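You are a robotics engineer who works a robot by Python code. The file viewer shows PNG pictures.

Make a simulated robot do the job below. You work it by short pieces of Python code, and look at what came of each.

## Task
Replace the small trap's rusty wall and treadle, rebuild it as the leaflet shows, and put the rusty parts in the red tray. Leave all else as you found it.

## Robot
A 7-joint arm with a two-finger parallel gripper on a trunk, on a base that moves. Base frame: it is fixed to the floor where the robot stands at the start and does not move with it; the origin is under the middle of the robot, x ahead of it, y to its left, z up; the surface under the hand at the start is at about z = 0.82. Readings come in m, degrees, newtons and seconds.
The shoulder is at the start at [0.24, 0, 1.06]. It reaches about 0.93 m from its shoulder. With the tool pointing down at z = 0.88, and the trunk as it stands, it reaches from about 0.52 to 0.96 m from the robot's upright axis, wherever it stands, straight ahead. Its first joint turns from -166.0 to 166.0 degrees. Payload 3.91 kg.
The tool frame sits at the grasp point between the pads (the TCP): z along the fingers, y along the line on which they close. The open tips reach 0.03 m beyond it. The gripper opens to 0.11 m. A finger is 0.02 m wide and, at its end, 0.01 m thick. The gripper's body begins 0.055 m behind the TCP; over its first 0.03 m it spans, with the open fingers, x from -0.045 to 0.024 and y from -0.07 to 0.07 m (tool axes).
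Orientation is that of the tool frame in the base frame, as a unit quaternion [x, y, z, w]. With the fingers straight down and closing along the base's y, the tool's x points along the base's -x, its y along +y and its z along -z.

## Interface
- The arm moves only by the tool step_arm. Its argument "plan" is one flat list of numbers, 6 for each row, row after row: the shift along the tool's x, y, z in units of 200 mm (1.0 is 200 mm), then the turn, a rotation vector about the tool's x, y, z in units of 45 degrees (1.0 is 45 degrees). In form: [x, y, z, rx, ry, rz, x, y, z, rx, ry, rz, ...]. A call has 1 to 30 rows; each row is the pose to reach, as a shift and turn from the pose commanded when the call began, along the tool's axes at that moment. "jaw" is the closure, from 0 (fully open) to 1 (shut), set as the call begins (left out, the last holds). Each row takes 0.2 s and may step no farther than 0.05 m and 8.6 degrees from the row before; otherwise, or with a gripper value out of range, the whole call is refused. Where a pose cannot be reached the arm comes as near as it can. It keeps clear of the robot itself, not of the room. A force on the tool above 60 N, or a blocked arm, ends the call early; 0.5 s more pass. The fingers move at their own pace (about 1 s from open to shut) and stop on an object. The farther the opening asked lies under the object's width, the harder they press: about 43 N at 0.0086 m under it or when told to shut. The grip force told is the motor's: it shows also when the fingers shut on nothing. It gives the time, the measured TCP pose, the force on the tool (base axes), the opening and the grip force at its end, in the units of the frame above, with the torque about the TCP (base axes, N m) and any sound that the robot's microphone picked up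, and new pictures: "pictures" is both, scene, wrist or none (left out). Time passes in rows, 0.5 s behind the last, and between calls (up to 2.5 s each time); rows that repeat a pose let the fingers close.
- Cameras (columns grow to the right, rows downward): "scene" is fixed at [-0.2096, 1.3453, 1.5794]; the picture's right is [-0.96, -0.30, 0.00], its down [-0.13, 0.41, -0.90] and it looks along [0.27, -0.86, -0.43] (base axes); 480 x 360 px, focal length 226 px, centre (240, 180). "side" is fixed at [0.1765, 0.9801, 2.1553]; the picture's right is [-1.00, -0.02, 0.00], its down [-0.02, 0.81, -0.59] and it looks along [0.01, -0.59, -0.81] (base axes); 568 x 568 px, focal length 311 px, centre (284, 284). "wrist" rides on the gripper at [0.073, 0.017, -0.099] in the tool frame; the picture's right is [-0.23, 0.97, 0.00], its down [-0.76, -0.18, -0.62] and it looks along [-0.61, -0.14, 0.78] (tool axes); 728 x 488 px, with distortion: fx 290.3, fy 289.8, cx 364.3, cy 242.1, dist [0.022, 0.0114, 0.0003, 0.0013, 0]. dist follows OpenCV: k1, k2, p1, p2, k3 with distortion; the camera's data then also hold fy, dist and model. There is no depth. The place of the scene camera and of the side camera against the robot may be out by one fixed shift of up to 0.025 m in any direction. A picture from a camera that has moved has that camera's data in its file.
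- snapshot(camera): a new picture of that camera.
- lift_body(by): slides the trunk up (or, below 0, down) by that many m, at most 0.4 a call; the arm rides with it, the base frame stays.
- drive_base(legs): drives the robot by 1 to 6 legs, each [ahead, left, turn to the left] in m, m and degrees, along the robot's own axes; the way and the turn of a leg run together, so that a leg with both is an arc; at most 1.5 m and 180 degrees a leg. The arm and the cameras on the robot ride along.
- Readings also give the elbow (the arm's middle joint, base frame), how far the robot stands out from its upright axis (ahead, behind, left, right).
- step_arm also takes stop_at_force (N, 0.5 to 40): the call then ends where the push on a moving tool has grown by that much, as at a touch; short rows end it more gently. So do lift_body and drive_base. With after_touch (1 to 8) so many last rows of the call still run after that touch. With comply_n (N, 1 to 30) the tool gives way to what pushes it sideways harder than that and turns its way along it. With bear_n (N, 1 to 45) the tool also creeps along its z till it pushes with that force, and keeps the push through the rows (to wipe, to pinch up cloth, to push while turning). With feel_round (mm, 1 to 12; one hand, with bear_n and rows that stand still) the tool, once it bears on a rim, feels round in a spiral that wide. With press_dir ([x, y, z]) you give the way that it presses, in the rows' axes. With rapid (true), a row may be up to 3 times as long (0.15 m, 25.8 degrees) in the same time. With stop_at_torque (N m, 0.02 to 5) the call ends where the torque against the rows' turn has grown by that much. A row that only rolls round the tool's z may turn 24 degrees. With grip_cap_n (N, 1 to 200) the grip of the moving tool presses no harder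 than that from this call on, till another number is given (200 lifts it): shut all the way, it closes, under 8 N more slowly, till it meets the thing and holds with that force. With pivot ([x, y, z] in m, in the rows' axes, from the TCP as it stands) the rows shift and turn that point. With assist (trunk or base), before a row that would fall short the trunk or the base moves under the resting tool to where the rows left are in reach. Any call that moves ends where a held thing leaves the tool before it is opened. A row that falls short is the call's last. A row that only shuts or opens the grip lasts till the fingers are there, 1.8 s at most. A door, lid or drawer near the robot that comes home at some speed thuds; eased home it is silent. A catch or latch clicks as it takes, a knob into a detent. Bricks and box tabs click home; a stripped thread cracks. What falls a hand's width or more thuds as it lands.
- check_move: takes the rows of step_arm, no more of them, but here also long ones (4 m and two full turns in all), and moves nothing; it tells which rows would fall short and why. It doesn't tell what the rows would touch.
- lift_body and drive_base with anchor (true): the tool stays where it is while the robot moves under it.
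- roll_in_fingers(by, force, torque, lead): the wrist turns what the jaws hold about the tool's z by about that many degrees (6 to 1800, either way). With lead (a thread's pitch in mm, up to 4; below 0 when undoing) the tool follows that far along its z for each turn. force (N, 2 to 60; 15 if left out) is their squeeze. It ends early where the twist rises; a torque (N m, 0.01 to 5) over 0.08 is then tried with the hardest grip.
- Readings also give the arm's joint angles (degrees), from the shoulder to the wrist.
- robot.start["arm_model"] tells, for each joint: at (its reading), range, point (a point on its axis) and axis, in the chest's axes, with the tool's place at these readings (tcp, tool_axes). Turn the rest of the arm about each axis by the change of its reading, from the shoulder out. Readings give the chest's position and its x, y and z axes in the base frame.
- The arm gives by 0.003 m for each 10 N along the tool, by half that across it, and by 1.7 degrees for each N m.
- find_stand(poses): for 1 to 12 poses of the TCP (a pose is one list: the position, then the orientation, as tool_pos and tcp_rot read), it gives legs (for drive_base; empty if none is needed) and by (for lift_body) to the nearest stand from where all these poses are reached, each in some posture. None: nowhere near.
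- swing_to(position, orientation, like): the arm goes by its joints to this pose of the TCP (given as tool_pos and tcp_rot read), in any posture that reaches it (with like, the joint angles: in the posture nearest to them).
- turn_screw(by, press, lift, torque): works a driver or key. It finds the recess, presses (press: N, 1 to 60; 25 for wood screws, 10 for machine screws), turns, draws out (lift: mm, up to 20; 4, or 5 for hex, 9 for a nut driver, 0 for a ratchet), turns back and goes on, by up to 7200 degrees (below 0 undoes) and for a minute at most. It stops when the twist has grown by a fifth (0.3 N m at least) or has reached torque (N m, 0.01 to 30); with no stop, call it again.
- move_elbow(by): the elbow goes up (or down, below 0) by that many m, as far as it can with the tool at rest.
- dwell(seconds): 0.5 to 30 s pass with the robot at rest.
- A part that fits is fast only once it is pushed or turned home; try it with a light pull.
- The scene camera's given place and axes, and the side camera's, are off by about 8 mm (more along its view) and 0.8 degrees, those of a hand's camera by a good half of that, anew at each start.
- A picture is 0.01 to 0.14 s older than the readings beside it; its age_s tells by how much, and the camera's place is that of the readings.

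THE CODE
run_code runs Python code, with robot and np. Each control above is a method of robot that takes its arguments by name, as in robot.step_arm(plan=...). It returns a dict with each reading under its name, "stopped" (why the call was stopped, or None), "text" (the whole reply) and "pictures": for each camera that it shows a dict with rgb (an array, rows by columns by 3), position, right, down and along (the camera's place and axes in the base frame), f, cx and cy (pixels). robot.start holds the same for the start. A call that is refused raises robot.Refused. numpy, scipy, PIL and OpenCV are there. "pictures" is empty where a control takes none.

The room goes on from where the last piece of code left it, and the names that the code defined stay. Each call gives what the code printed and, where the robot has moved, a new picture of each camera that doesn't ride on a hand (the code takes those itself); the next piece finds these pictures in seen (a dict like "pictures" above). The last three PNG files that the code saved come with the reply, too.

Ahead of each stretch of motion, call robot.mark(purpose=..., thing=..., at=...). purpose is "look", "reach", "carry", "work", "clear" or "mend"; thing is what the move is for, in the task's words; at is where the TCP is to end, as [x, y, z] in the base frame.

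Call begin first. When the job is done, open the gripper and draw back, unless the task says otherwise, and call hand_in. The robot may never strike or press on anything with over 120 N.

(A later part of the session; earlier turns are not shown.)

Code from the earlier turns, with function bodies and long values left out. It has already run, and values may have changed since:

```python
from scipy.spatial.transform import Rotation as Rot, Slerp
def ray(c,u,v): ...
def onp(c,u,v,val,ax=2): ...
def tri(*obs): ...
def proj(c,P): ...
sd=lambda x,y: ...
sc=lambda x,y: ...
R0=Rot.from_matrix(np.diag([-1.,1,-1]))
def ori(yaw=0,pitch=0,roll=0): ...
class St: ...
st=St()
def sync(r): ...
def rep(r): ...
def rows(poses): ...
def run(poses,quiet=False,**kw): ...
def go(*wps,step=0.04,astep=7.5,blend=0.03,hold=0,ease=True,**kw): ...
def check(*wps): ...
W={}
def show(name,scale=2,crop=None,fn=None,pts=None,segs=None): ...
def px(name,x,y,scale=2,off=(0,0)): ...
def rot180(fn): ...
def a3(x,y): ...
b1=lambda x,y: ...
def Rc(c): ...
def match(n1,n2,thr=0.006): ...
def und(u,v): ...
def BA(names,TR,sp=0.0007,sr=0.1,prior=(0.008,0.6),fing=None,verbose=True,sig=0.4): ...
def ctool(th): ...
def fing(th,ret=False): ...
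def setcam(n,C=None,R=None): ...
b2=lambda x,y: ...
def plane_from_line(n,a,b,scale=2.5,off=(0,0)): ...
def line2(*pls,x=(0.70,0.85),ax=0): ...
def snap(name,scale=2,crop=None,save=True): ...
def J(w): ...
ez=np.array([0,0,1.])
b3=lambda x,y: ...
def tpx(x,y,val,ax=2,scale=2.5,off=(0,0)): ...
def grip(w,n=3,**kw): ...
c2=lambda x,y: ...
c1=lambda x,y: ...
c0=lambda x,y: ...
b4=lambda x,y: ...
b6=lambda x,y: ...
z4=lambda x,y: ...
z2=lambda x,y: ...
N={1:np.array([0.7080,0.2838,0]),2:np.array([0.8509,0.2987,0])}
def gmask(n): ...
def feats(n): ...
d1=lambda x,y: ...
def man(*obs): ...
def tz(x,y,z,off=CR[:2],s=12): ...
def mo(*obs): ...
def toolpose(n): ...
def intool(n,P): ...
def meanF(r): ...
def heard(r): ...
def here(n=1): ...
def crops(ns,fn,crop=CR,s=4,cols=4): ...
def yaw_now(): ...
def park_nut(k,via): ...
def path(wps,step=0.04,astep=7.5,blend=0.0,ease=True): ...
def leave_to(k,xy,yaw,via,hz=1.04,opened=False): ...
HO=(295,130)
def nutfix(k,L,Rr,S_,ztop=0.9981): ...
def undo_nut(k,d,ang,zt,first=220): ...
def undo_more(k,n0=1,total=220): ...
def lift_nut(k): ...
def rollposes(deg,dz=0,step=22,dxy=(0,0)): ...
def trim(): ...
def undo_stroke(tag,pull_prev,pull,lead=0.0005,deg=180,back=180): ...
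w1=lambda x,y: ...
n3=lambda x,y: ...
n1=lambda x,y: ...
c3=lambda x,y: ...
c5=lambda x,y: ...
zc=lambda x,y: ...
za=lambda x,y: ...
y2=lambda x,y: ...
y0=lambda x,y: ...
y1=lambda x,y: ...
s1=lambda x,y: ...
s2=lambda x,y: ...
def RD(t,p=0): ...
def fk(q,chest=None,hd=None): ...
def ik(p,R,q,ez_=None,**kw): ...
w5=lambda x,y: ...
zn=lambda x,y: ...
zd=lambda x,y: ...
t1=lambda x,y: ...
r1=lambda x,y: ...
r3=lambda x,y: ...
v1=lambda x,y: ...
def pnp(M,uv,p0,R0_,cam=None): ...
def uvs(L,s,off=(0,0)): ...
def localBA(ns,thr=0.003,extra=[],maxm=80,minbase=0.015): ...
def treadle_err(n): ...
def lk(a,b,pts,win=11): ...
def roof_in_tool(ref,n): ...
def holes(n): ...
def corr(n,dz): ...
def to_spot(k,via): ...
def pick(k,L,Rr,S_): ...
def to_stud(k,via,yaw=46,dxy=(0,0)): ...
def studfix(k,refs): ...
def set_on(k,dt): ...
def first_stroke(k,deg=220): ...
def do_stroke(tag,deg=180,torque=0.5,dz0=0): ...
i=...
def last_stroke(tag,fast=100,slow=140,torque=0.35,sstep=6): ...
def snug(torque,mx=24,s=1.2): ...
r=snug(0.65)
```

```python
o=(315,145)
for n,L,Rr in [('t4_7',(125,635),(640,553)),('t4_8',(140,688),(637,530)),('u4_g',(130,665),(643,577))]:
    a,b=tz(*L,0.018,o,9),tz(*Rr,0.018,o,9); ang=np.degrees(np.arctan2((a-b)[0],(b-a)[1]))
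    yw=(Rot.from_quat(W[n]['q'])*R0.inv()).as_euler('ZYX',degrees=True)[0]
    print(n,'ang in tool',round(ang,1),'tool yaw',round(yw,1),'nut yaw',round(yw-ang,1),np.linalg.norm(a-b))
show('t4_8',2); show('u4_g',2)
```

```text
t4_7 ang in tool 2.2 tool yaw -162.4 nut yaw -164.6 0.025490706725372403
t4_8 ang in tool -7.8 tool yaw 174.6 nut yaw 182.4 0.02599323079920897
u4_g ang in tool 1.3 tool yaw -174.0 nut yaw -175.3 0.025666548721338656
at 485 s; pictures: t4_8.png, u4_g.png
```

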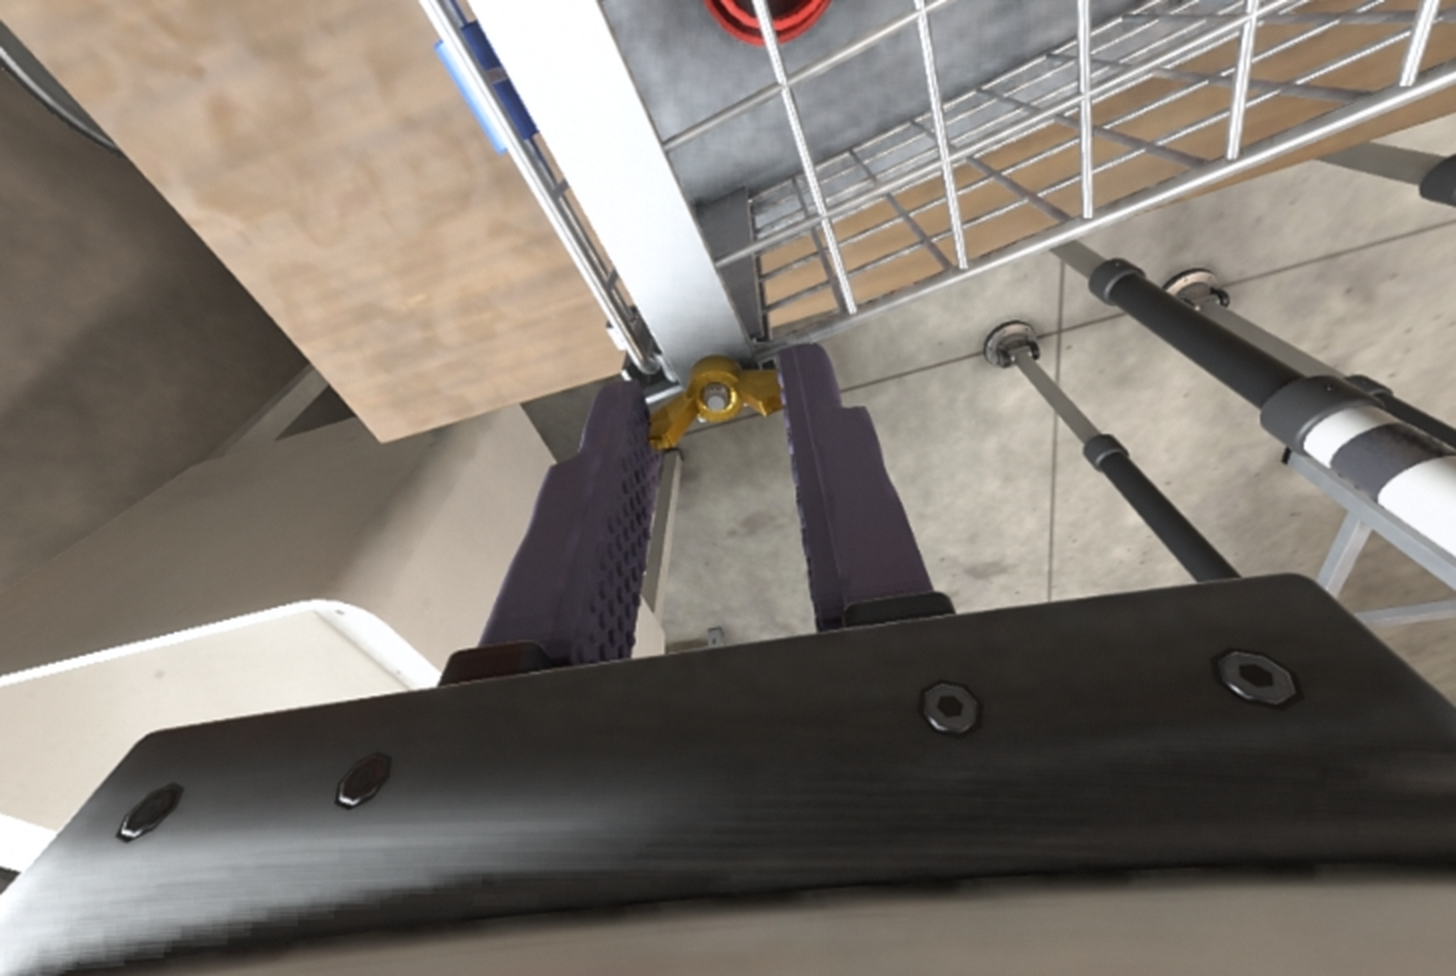

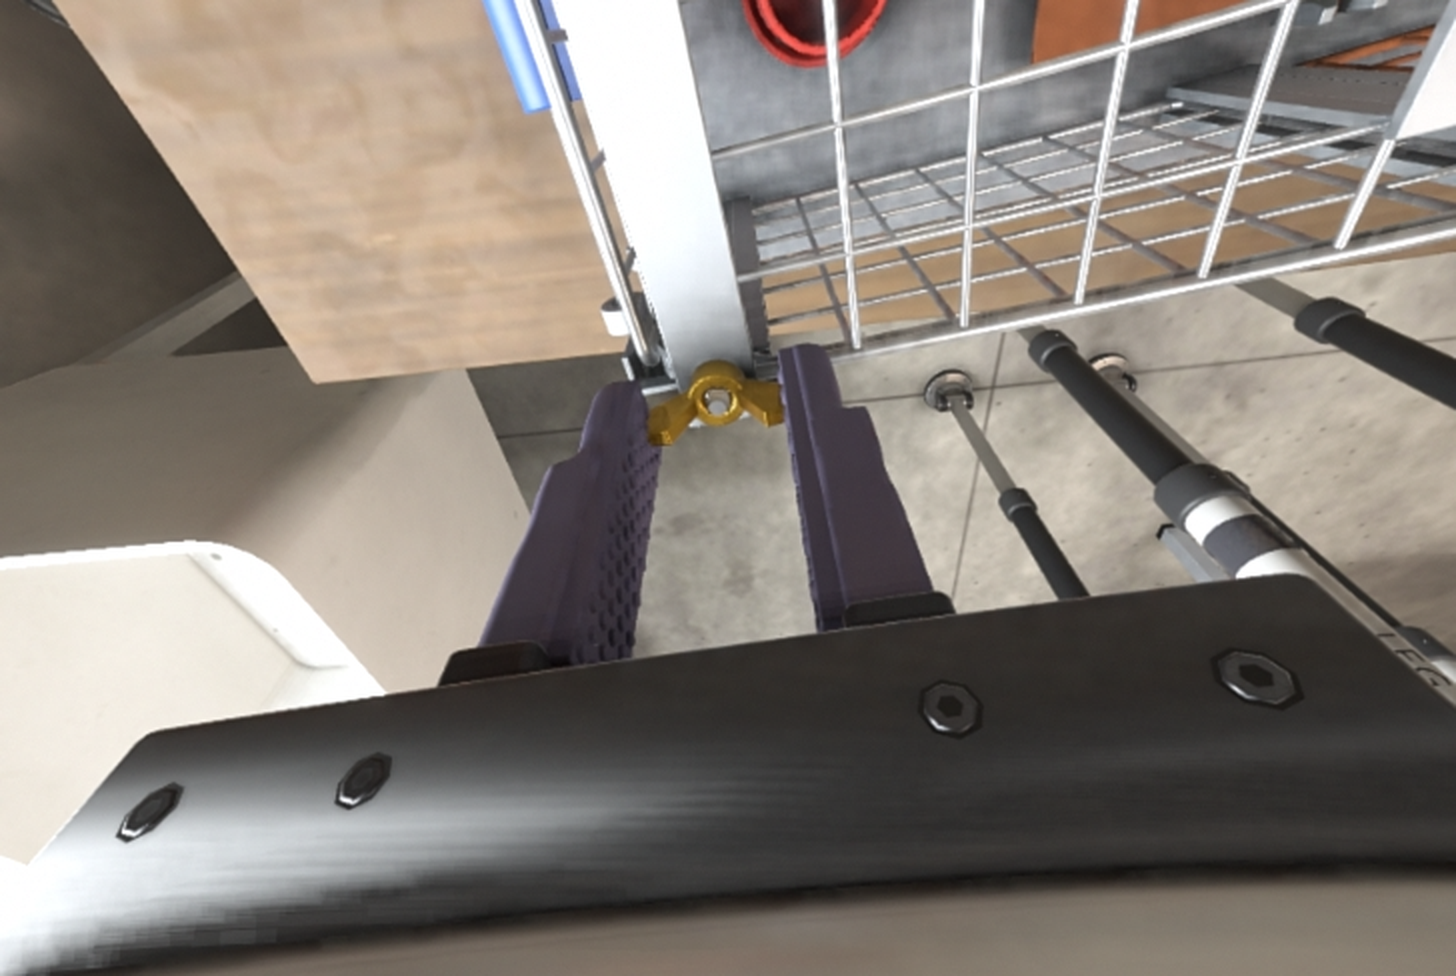

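```python
r=snug(0.2,mx=8.4,s=1.2)
snap('t4_9',save=False)
crops(['t4_8','t4_9'],'f1.png',crop=(315,145,400,230),s=9,cols=2)
```

```text
snug t 486.2 [0.6675, 0.6719, 1.0162] yaw 165.9 F [-1.6, 0.0, -0.2] T [0.01, -0.02, 0.17] open 0.0301 None [] 118.0
at 486 s; pictures: scene, side, f1.png
```

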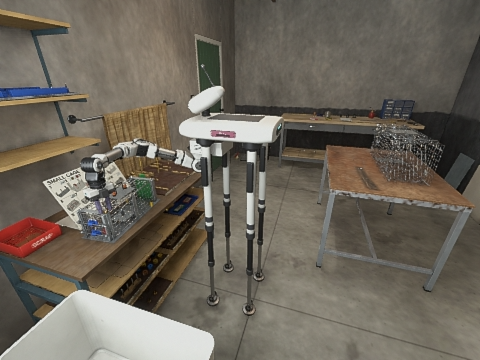

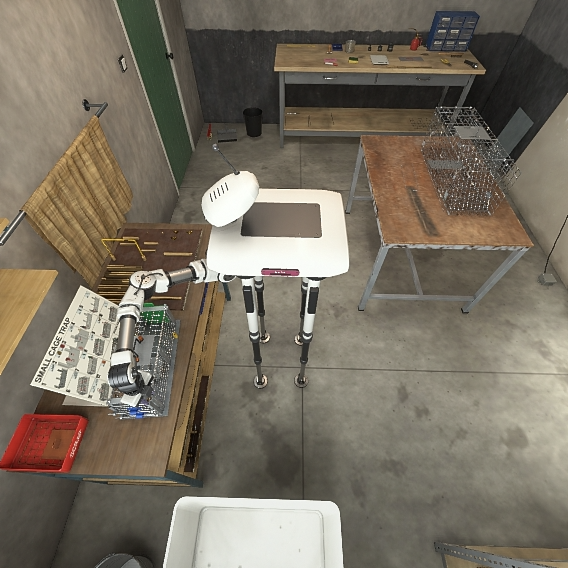

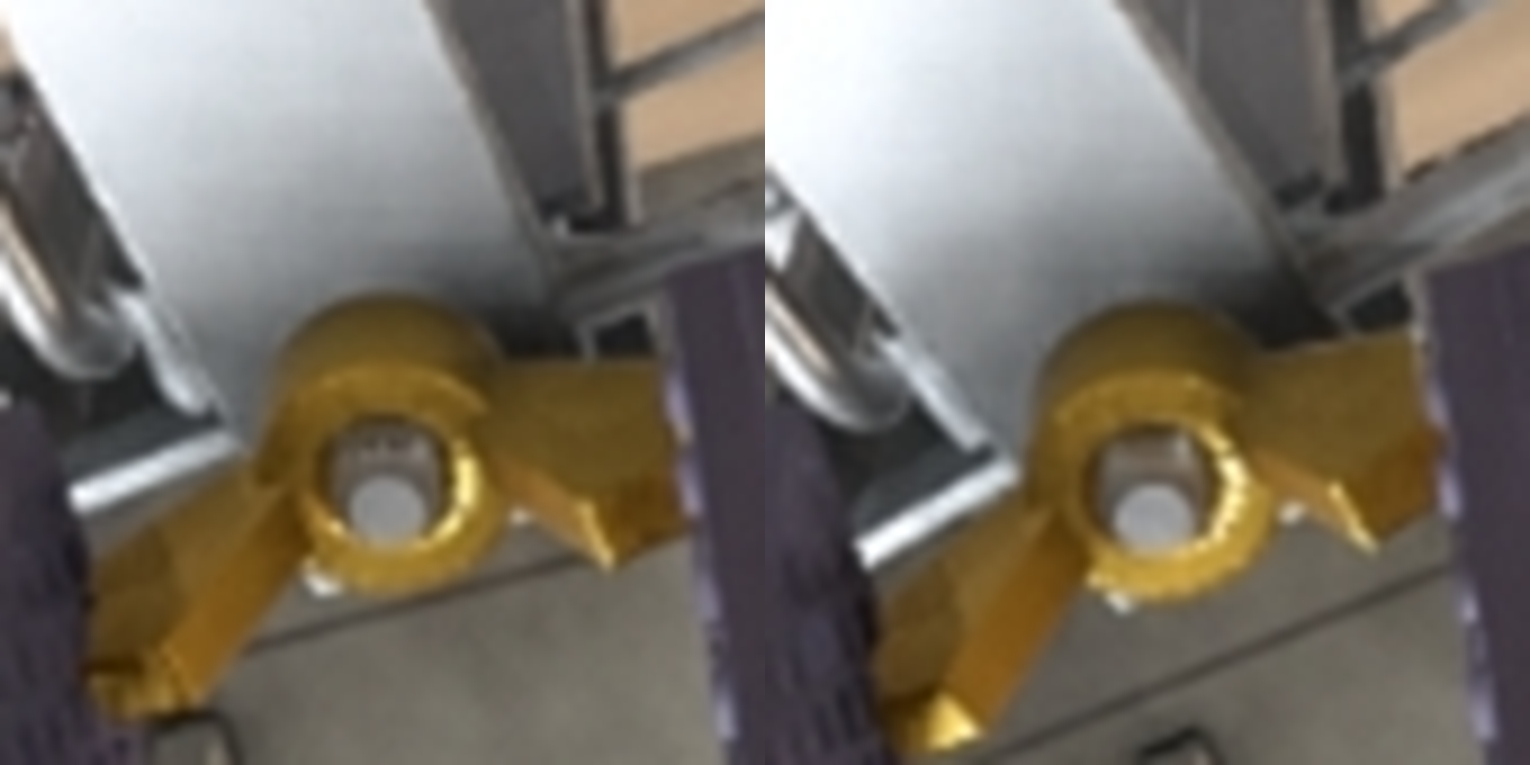

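```python
def release_nut():
    robot.mark(purpose='clear',thing='wing nut',at=[float(st.p[0]),float(st.p[1]),1.085])
    grip(0.046,1,quiet=True)
release_nut()
p=st.p.copy()
to_spot(2,[(p+ez*0.075,None),([0.72,0.42,1.095],ori(-150)),([0.80,0.05,1.07],ori(-105))]);
```

```text
t 492.7 pos [0.8487, -0.3255, 0.8931] ypr [-89.4  -0.1  -0.6] F [-0.6, 0.2, 0.2] T [-0.02, 0.02, -0.01] open 0.0464 grip 0.1 stopped None
   joints [89.0, 94.4, -88.6, 81.7, -85.8, 92.6, -97.5] elbow [0.5006, -0.2522, 1.0836] base [0.2172, 0.1075, 0.4] chest z 1.0551
   >> joints allow a turn about the tool's z of: [270.0, -70.0]
at 493 s; pictures: scene, side, f1.png
```

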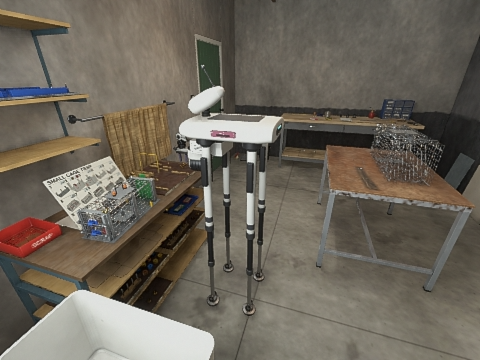

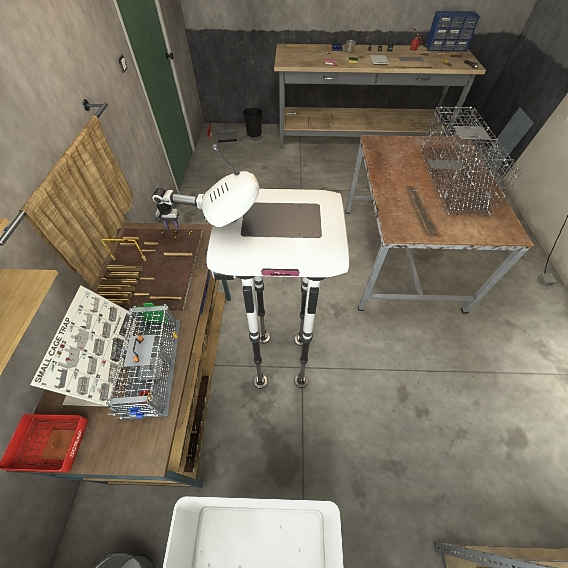

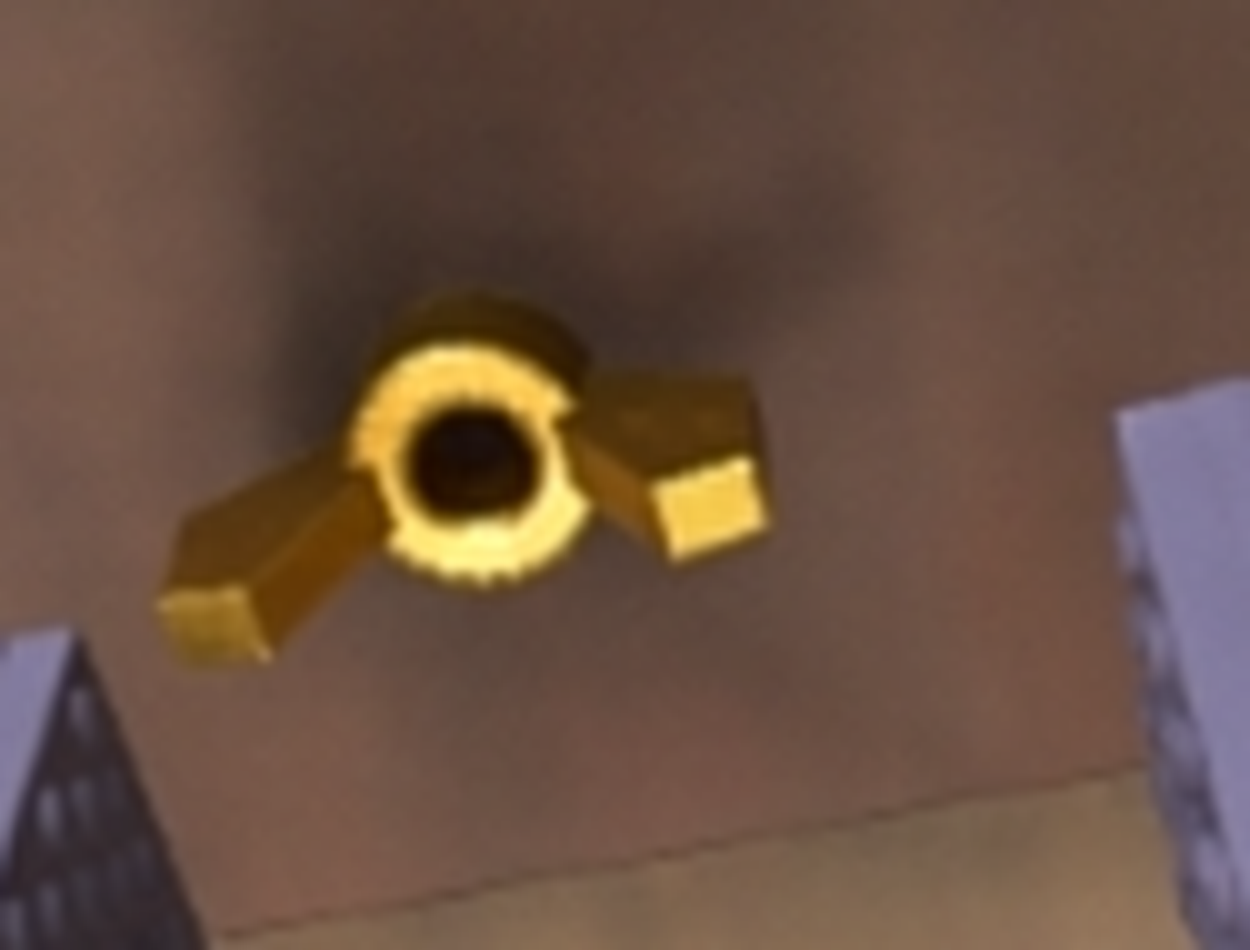

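```python
def resync(n,refs):
    localBA(refs+[n],minbase=0.008)
    p,R=toolpose(n); Rm=Rot.concatenate([R,Rot.from_quat(W[n]['q'])]).mean()
    print('tracked',np.round(st.p,4),np.round((st.R*R0.inv()).as_euler('ZYX',degrees=True),2),'BA',np.round(p,4),np.round((R*R0.inv()).as_euler('ZYX',degrees=True),2),'read',W[n]['tcp'])
    st.p=(p+W[n]['tcp'])/2; st.R=Rm
def pick(k,L,Rr,S_):
    n=f'g{k}h'; zt=0.5*(toolpose(n)[0][2]+W[n]['tcp'][2])
    a,b=tz(*L,zt-0.8494,HO,10),tz(*Rr,zt-0.8494,HO,10); s=tz(*S_,zt-0.8386,HO,10)
    ang=np.degrees(np.arctan2((a-b)[0],(b-a)[1])); d=((a+b)/2+s)/2; d[2]=zt-0.8674
    print('zt',zt,'wings',(a+b)/2,'ring',s,'span',np.linalg.norm(a-b),'ang',ang)
    p=st.p+st.R.apply(d); yw=(st.R*R0.inv()).as_euler('ZYX',degrees=True)[0]
    R=ori(yw-(ang+1.5))
    go((p+ez*0.012,R),(p,R),step=0.012,blend=0.005,quiet=True)
    r=run(here(3),jaw=1.0); snap(f'g{k}',save=False); show(f'g{k}',10,(295,150,420,245),'f1.png'); return r
resync('g2h',['n2park','n3park','g4h'])
r=pick(2,(213,626),(710,508),(472,463))
```

```text
n2park 11; n3park 10; g4h 2; 
median 0.15905118682169667
n2park [-0.2  0.4 -0.7] [-0.02 -0.1  -0.24] | n3park [-0.3  0.1 -0.3] [ 0.04 -0.18  0.06] | g4h [-0.1 -0.7  1.8] [-0.07  0.24  0.49] | g2h [ 0.5  0.3 -0.8] [-0.03 -0.1  -0.39] | 
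tracked [ 0.8413 -0.3252  0.892 ] [-90.   0.   0.] BA [ 0.8505 -0.3253  0.8927] [-89.89   0.08  -0.39] read [ 0.8487 -0.3255  0.8931]
zt 0.8929242638963809 wings [ 0.0007 -0.0092  0.0435] ring [ 0.0012 -0.009   0.0543] span 0.026453418624122222 ang -1.8400004483585706
t 495.0 pos [0.8399, -0.3235, 0.8686] ypr [-89.2   0.1   0.2] F [-0.3, 0.0, -0.8] T [0.02, -0.02, 0.02] open 0.0306 grip 43.1 stopped None
   joints [91.0, 92.6, -90.0, 84.5, -87.6, 90.1, -97.0] elbow [0.4875, -0.2514, 1.0723] base [0.2172, 0.1075, 0.4] chest z 1.0551
   >> mean force: [-0.03, -0.09, 0.11]
   >> joints allow a turn about the tool's z of: [270.0, -70.0]
at 495 s; pictures: scene, side, f1.png
```

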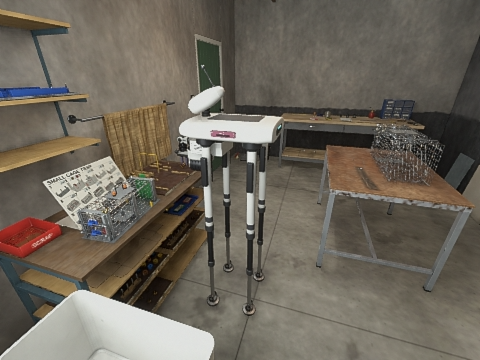

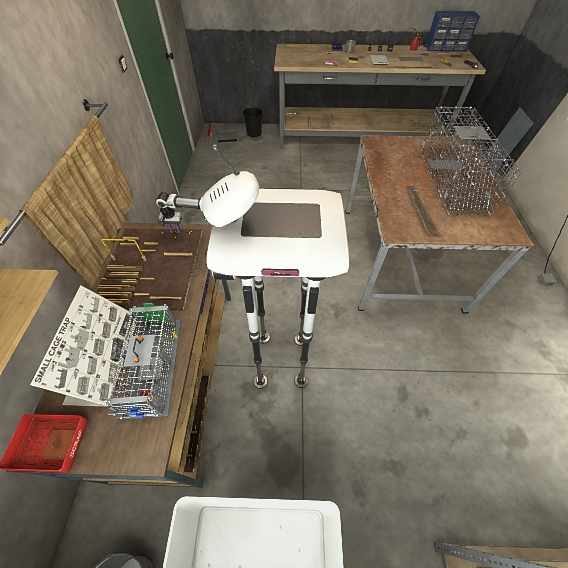

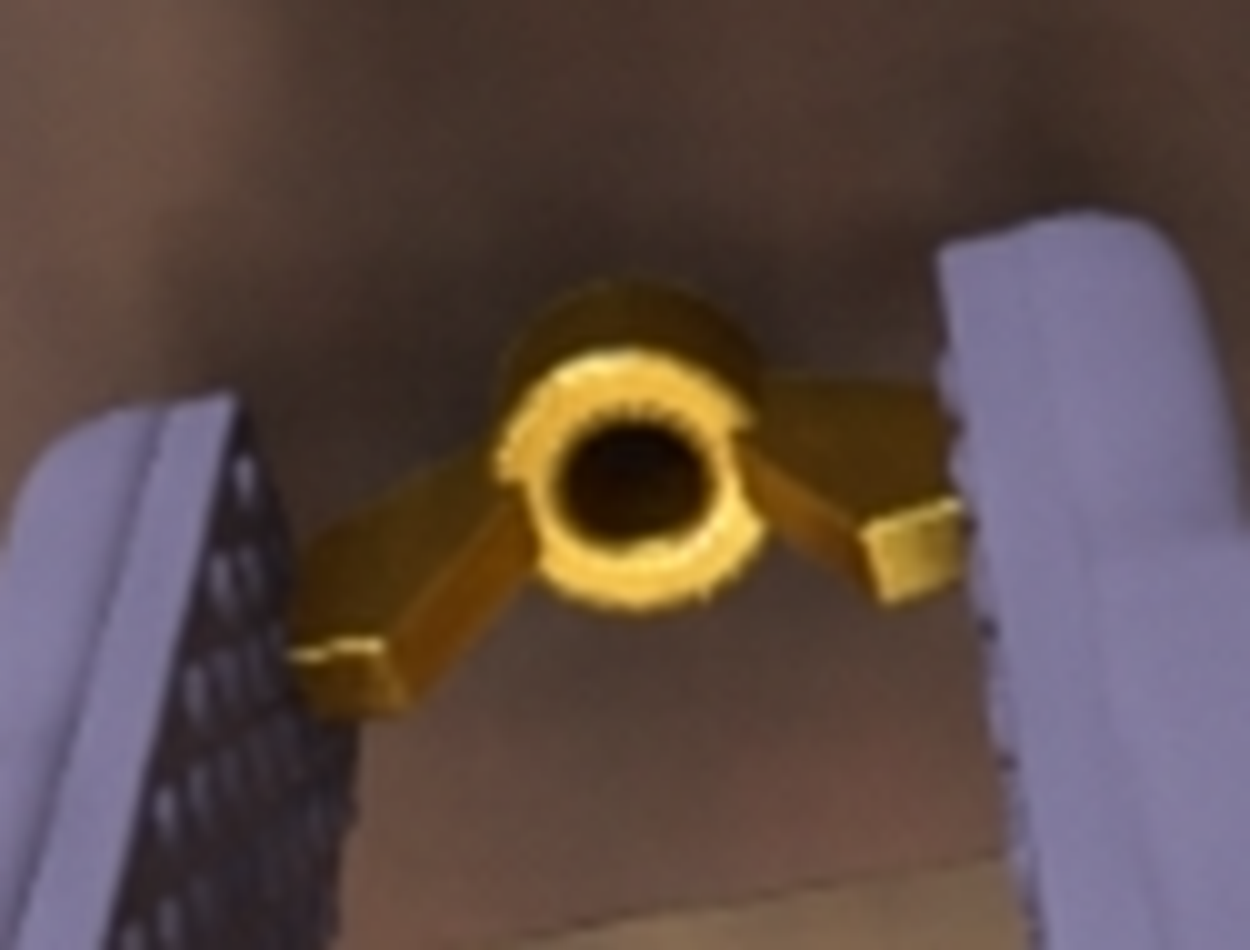

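```python
check(([0.82,0.02,1.06],ori(-15)),([N[2][0],N[2][1],1.036],ori(46)))
to_stud(2,[([0.82,0.02,1.06],ori(-15))]);
```

```text
every row is in reach
t 499.7 pos [0.8483, 0.3002, 1.0346] ypr [45.9  0.1 -0.4] F [-0.8, 0.0, 0.1] T [0.01, -0.02, -0.01] open 0.0306 grip 42.9 stopped None
   joints [32.7, 107.1, -73.6, 109.6, -68.5, 99.1, -144.7] elbow [0.7636, -0.0445, 1.1698] base [0.2172, 0.1075, 0.4] chest z 1.0555
   >> joints allow a turn about the tool's z of: [320.0, -30.0]
at 500 s; pictures: scene, side, f1.png
```

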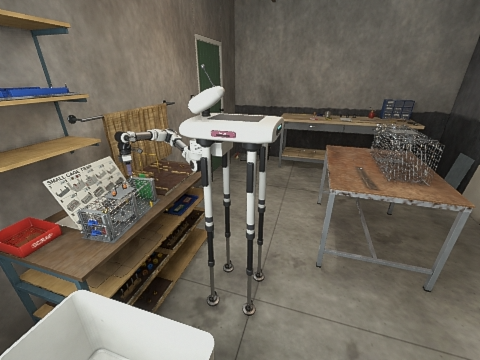

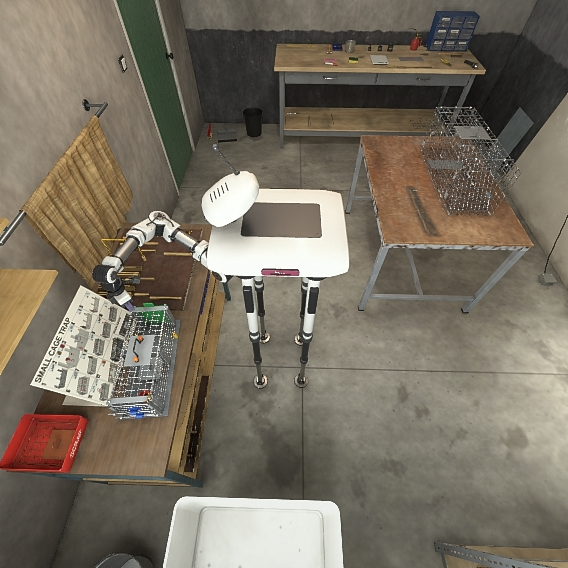

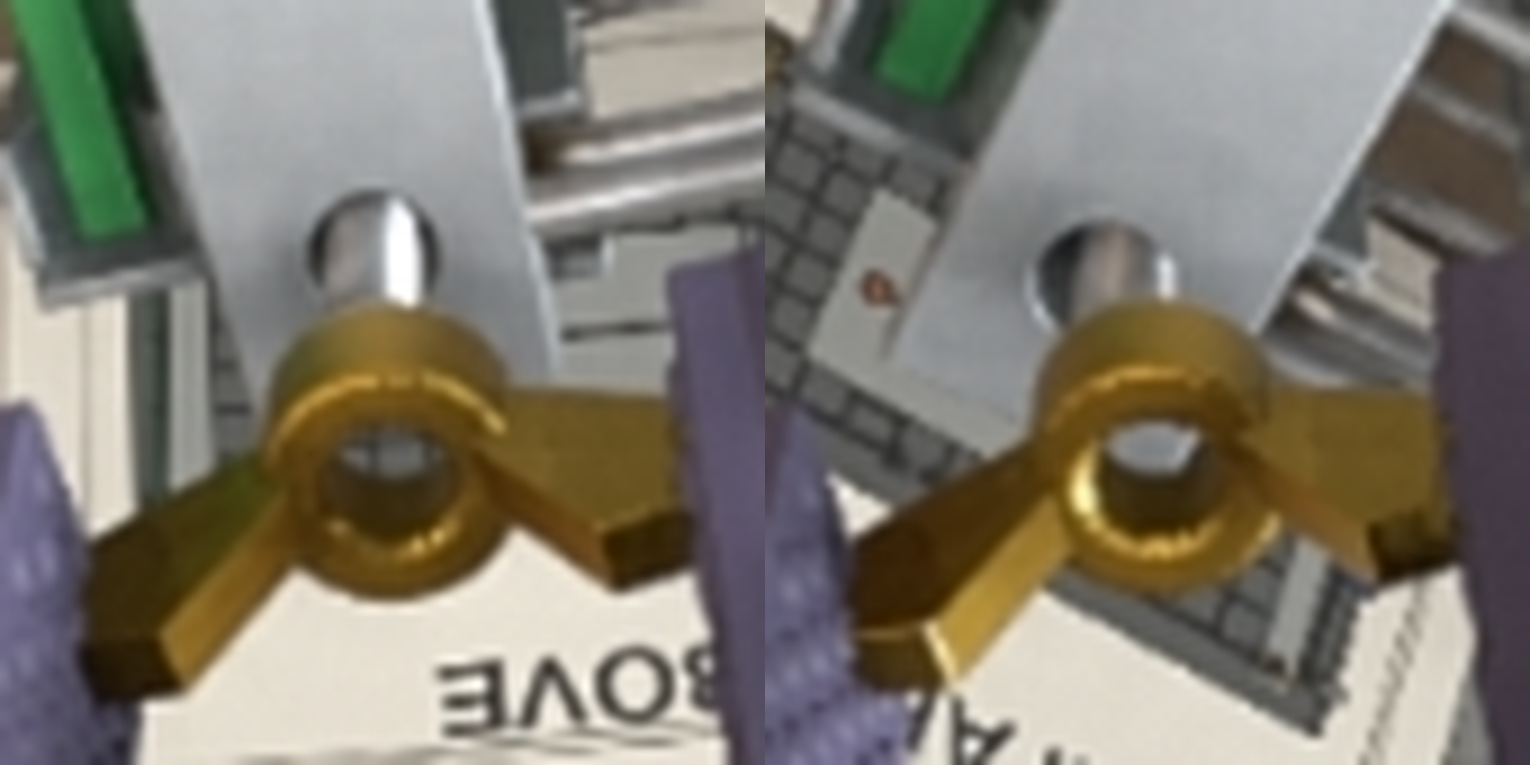

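```python
d=studfix(2,['u2_8','u2_7'])
o=(315,145)
for z in (0.054,0.055,0.056): print(tz(357,275,z,o,9))
print('n2up', tz(374,250,0.0575,o,9), 'nut ring', tz(393,478,0.029,o,9))
```

```text
u2_8 35; u2_7 36; n2up 42; 
median 0.13191802535367714
u2_8 [ 0.8 -0.1  0.6] [-0.03  0.07 -0.01] | u2_7 [-0.9  0.1 -1.4] [ 0.06 -0.13  0.06] | n2up [ 1.  -0.2  0.5] [0.06 0.14 0.07] | s2h [-0.8  0.3  0.4] [-0.09 -0.1  -0.12] | 
n2up [0.8502 0.2997 1.0377] [6.27 0.32 0.19] [0.8504 0.2995 1.038 ] nut base [0.85   0.2998 1.0017] N in tool [-0.0008 -0.0012  0.0483]
s2h [0.8473 0.2994 1.0339] [45.78 -0.14 -0.55] [0.8483 0.3002 1.0346] nut base [0.8476 0.2992 0.9979] N in tool [-0.0019 -0.0026  0.0445]
move base [0.0024 0.0006 0.0039] tool [-0.0021 -0.0013 -0.0039]
[ 0.0003 -0.0023  0.054 ]
[-0.0002 -0.0024  0.055 ]
[-0.0006 -0.0026  0.056 ]
n2up [ 0.     -0.0014  0.0575] nut ring [0.0004 0.0002 0.029 ]
at 500 s; pictures: none, as the robot has not moved
```

```python
def set_on(k,dt,yaw=46):
    n=f's{k}h'; p,R=toolpose(n); st.R=Rot.concatenate([R,Rot.from_quat(W[n]['q'])]).mean(); st.p=(p+W[n]['tcp'])/2
    S=st.p+st.R.apply([dt[0],dt[1],0.045]); Rn=ori(yaw); p=np.array([S[0],S[1],st.p[2]])
    print('stud at',S)
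    r=go((p-ez*0.004,Rn),(np.array([S[0],S[1],1.016]),Rn),step=0.003,blend=0.001,ease=False,stop_at_force=3)
    snap(f's{k}on',save=False); return r
set_on(2,(-0.0009,-0.0024))
crops(['s4on','s2on'],'f1.png',crop=(315,145,400,230),s=9,cols=2)
```

```text
stud at [0.8505 0.2986 0.9892]
END OFF by 0.0065
t 501.6 pos [0.8513, 0.2983, 1.0224] ypr [45.9 -0.2  0.3] F [-2.9, -1.1, -0.2] T [-0.04, 0.07, 0.02] open 0.0306 grip 43.4 stopped stopped in row 7: the force on the tool changed by as much as was asked; the commanded pose now lies on the row's line, as far along as the tool got
   joints [32.9, 105.8, -74.7, 110.0, -69.3, 98.4, -145.1] elbow [0.7641, -0.0476, 1.1635] base [0.2172, 0.1075, 0.4] chest z 1.0555
   >> joints allow a turn about the tool's z of: [320.0, -30.0]
   >> stopped in row 7: the force on the tool changed by as much as was asked; the commanded pose now lies on the row's line, as far along as the tool got
at 502 s; pictures: scene, side, f1.png
```

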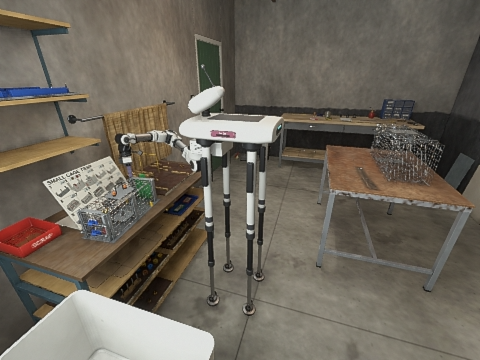

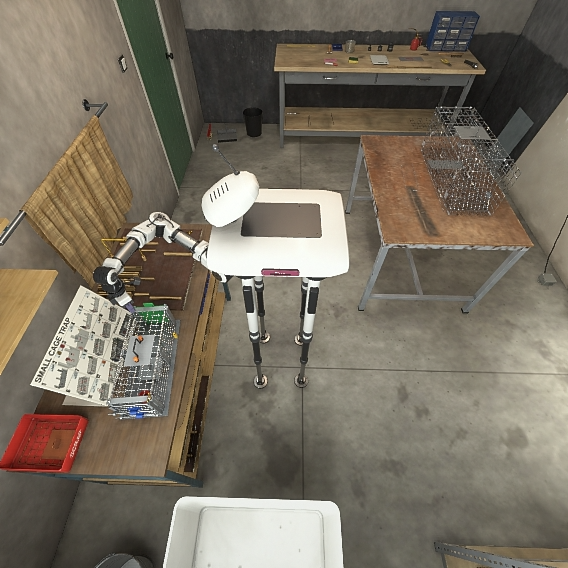

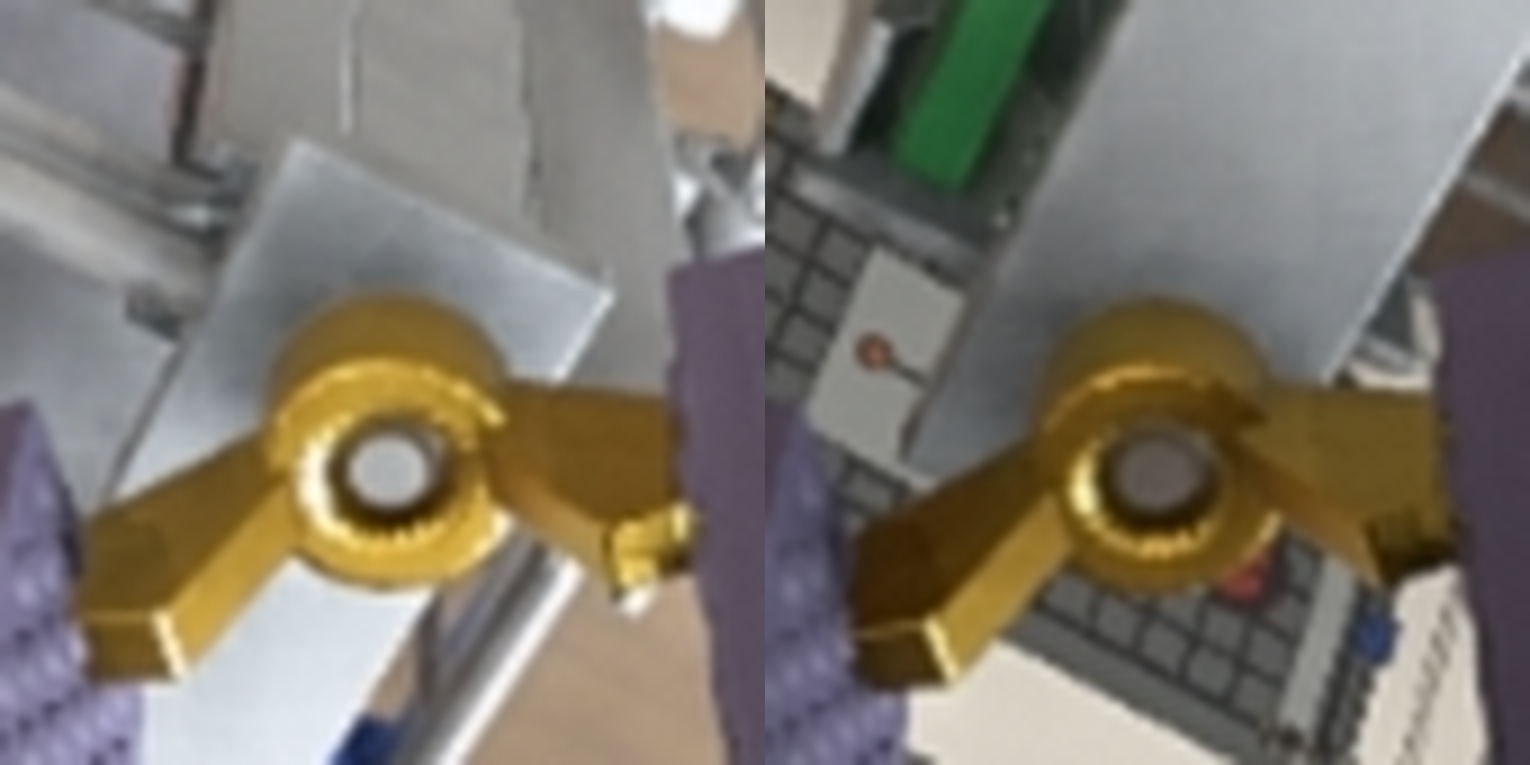

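```python
def first_stroke(k,deg=220):
    robot.mark(purpose='work',thing='wing nut',at=[float(st.p[0]),float(st.p[1]),1.0166])
    F=np.array(st.r['ft_force'][:2]); d=F*0.00012 if np.linalg.norm(F)>2 else np.zeros(2)
    st.R=ori(46)
    ps=rollposes(-deg,-0.001*deg/360,step=20)
    ps=[(p+[d[0],d[1],-0.001],R) for p,R in ps]
    r=run(ps,quiet=True,stop_at_torque=0.3); snap(f't{k}_0',save=False)
    print('first t',r['t'],r['tool_pos'],'F',r['ft_force'],'T',r['ft_torque'],r['opening'],r['stopped'],heard(r)); return r
def run_down(k,i0=1,i1=6):
    for i in range(i0,i1+1):
        r=do_stroke(f't{k}_{i}',torque=0.25,dz0=0.0004 if i==1 else 0)
        if r['stopped'] or abs(r['opening']-0.0305)>0.002 or np.linalg.norm(r['ft_force'])>9: break
    crops([f't{k}_{j}' for j in range(0,i+1)],'f1.png',crop=(335,170,380,220),s=8,cols=4)
r=first_stroke(2)
if not r['stopped'] and np.linalg.norm(r['ft_force'])<9: run_down(2,1,3)
```

```text
first t 504.4 [0.8507, 0.2987, 1.0205] F [0.0, 0.3, 2.6] T [0.01, 0.0, 0.02] 0.0306 None []
t2_1 t 510.3 z 1.0207 [0.8506, 0.2992, 1.0199] yaw -173.7 F [-3.6, 1.6, 0.6] Tz 0.05 open 0.0304 None []
t2_2 t 516.5 z 1.0202 [0.8509, 0.2987, 1.021] yaw -174.2 F [-2.7, -0.3, 1.6] Tz 0.02 open 0.0307 None []
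t2_3 t 521.8 z 1.0197 [0.8504, 0.2983, 1.0198] yaw -173.8 F [-3.5, -1.7, -0.1] Tz 0.03 open 0.0305 None []
at 522 s; pictures: scene, side, f1.png
```

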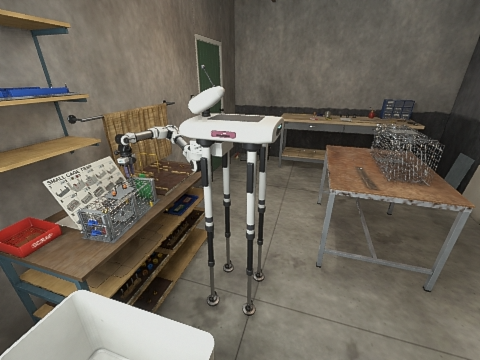

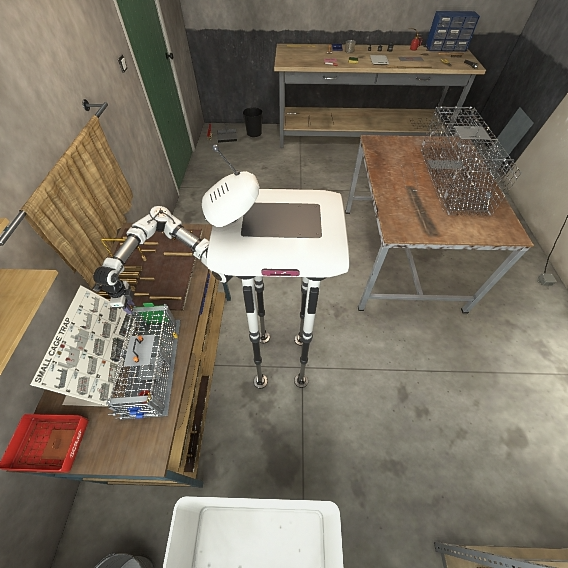

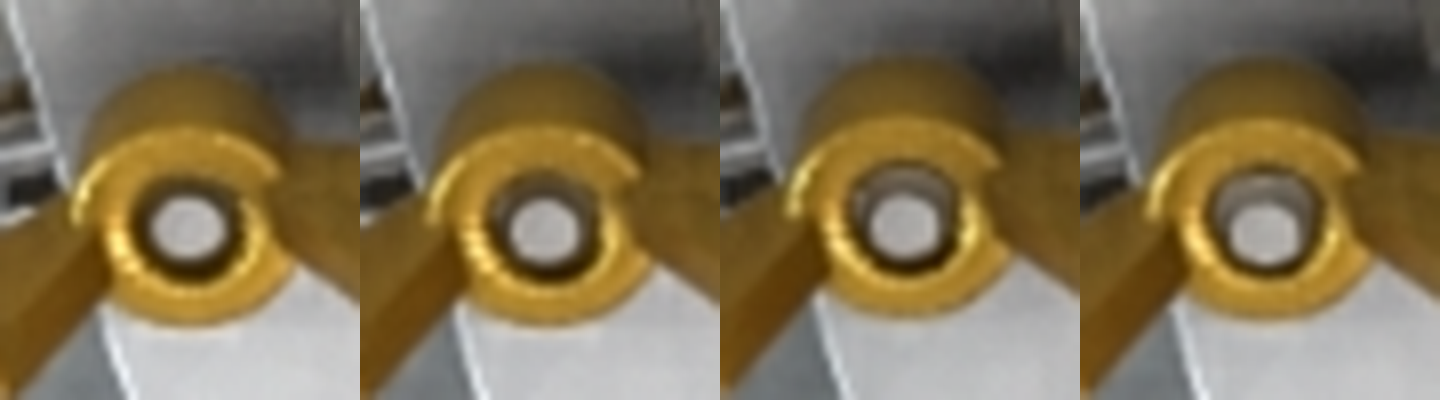

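```python
def tighten(tag,end=193,torque=0.55):
    run(here()+rollposes(180,0,step=23,dxy=trim()),quiet=True,jaw=J(0.043))
    ang=list(np.cumsum([13,23,23,23,22,17,13,10,7,5,4]))
    while ang[-1]<end-0.1: ang.append(min(end,ang[-1]+2.5))
    ps=[(st.p-ez*0.001*a/360,st.R*Rot.from_euler('z',a,degrees=True)) for a in ang]
    r=run((here()+ps)[:30],quiet=True,jaw=1.0,stop_at_torque=torque)
    snap(tag,save=False)
    print(tag,'t',r['t'],'z',round(st.p[2],4),r['tool_pos'],'yaw',round((Rot.from_quat(r['tcp_rot'])*R0.inv()).as_euler('ZYX',degrees=True)[0],1),'F',r['ft_force'],'T',r['ft_torque'],'open',r['opening'],r['stopped'],heard(r),r['joint angles'][-1])
    crops(['t4_8',tag],'f2.png',crop=(315,145,400,230),s=9,cols=2)
    return r
run_down(2,4,6)
if not st.r['stopped'] and np.linalg.norm(st.r['ft_force'])<9 and abs(st.r['ft_torque'][2])<0.15: r=tighten('t2_7')
```

```text
t2_4 t 527.4 z 1.0192 [0.8509, 0.2984, 1.0196] yaw -174.0 F [-3.7, -1.0, 0.9] Tz 0.02 open 0.0308 None []
t2_5 t 532.9 z 1.0187 [0.8499, 0.2977, 1.0173] yaw -173.7 F [1.3, 0.7, 0.7] Tz 0.03 open 0.0309 None []
t2_6 t 538.6 z 1.0182 [0.8497, 0.2981, 1.0178] yaw -173.8 F [0.4, 0.6, 0.2] Tz 0.03 open 0.0307 None []
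t2_7 t 549.6 z 1.0177 [0.8506, 0.298, 1.0152] yaw 173.6 F [-0.8, 3.2, 0.5] T [0.02, -0.01, 0.22] open 0.0304 None [] 85.1
at 550 s; pictures: scene, side, f1.png, f2.png
```

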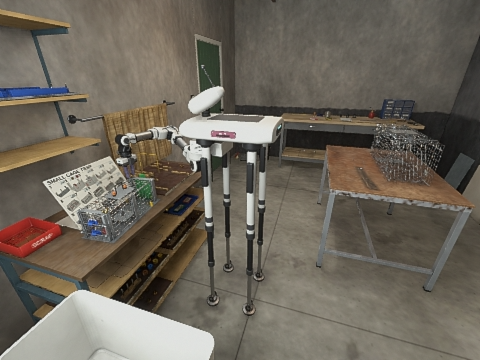

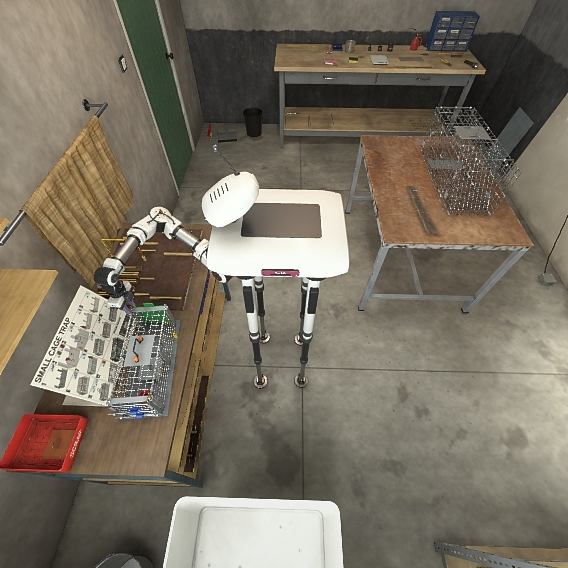

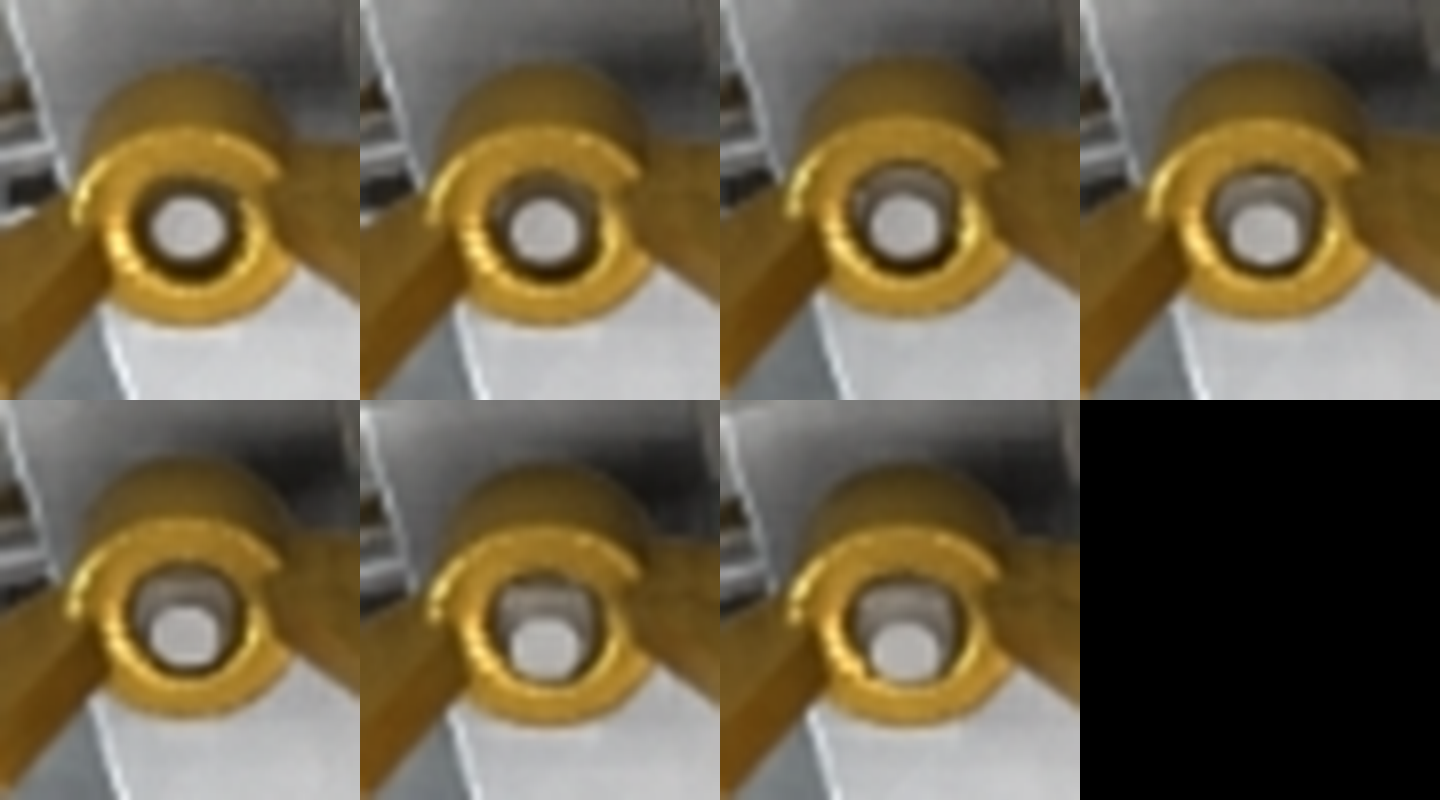

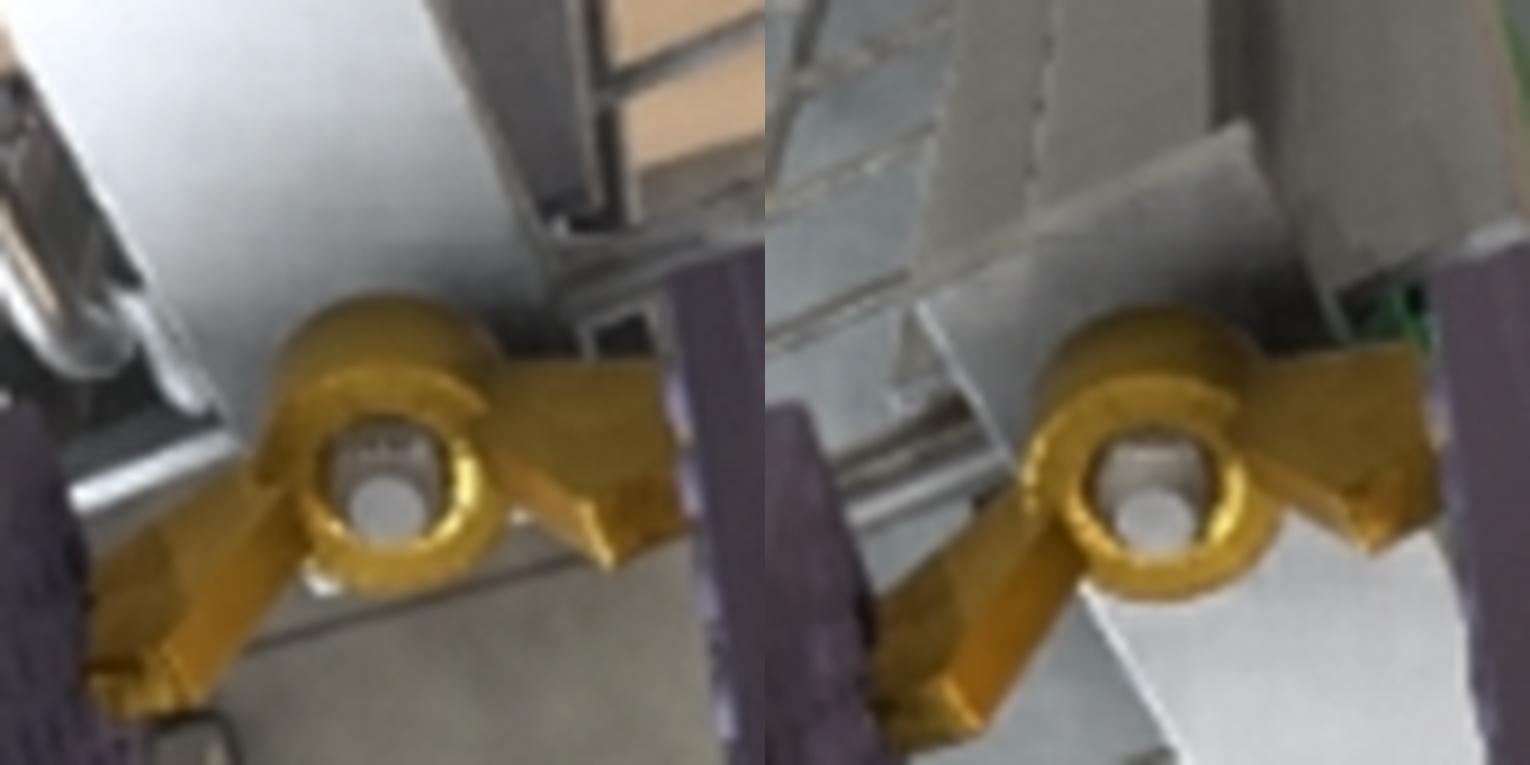

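```python
release_nut()
p=st.p.copy()
to_spot(3,[(p+ez*0.045,None),([0.83,0.05,1.05],ori(-135))]);
resync('g3h',['n2park','n3park','g4h','g2h'])
```

```text
t 554.4 pos [0.842, -0.2737, 0.8929] ypr [-89.8  -0.2  -0.2] F [0.2, 0.2, -0.1] T [0.03, 0.02, -0.01] open 0.0461 grip 0.0 stopped None
   joints [91.6, 91.6, -85.8, 93.0, -88.0, 94.3, -88.5] elbow [0.4824, -0.2531, 1.069] base [0.2172, 0.1075, 0.4] chest z 1.056
   >> joints allow a turn about the tool's z of: [260.0, -80.0]
n2park 2; n3park 17; g4h 4; g2h 12; 
median 0.2352458000665248
n2park [-0.4  0.5 -0.6] [-0.03 -0.17 -0.14] | n3park [ 0.1  0.2 -0.3] [ 0.03 -0.1  -0.04] | g4h [-0.2 -0.6  2.2] [-0.01  0.27  0.5 ] | g2h [ 0.4  0.3 -0.8] [ 0.06 -0.03 -0.23] | g3h [ 0.1 -0.4 -0.4] [-0.14 -0.13 -0.13] | 
tracked [ 0.8398 -0.2728  0.892 ] [-90.   0.   0.] BA [ 0.8419 -0.2737  0.8902] [-89.94  -0.12  -0.14] read [ 0.842  -0.2737  0.8929]
at 554 s; pictures: scene, side, f1.png
```

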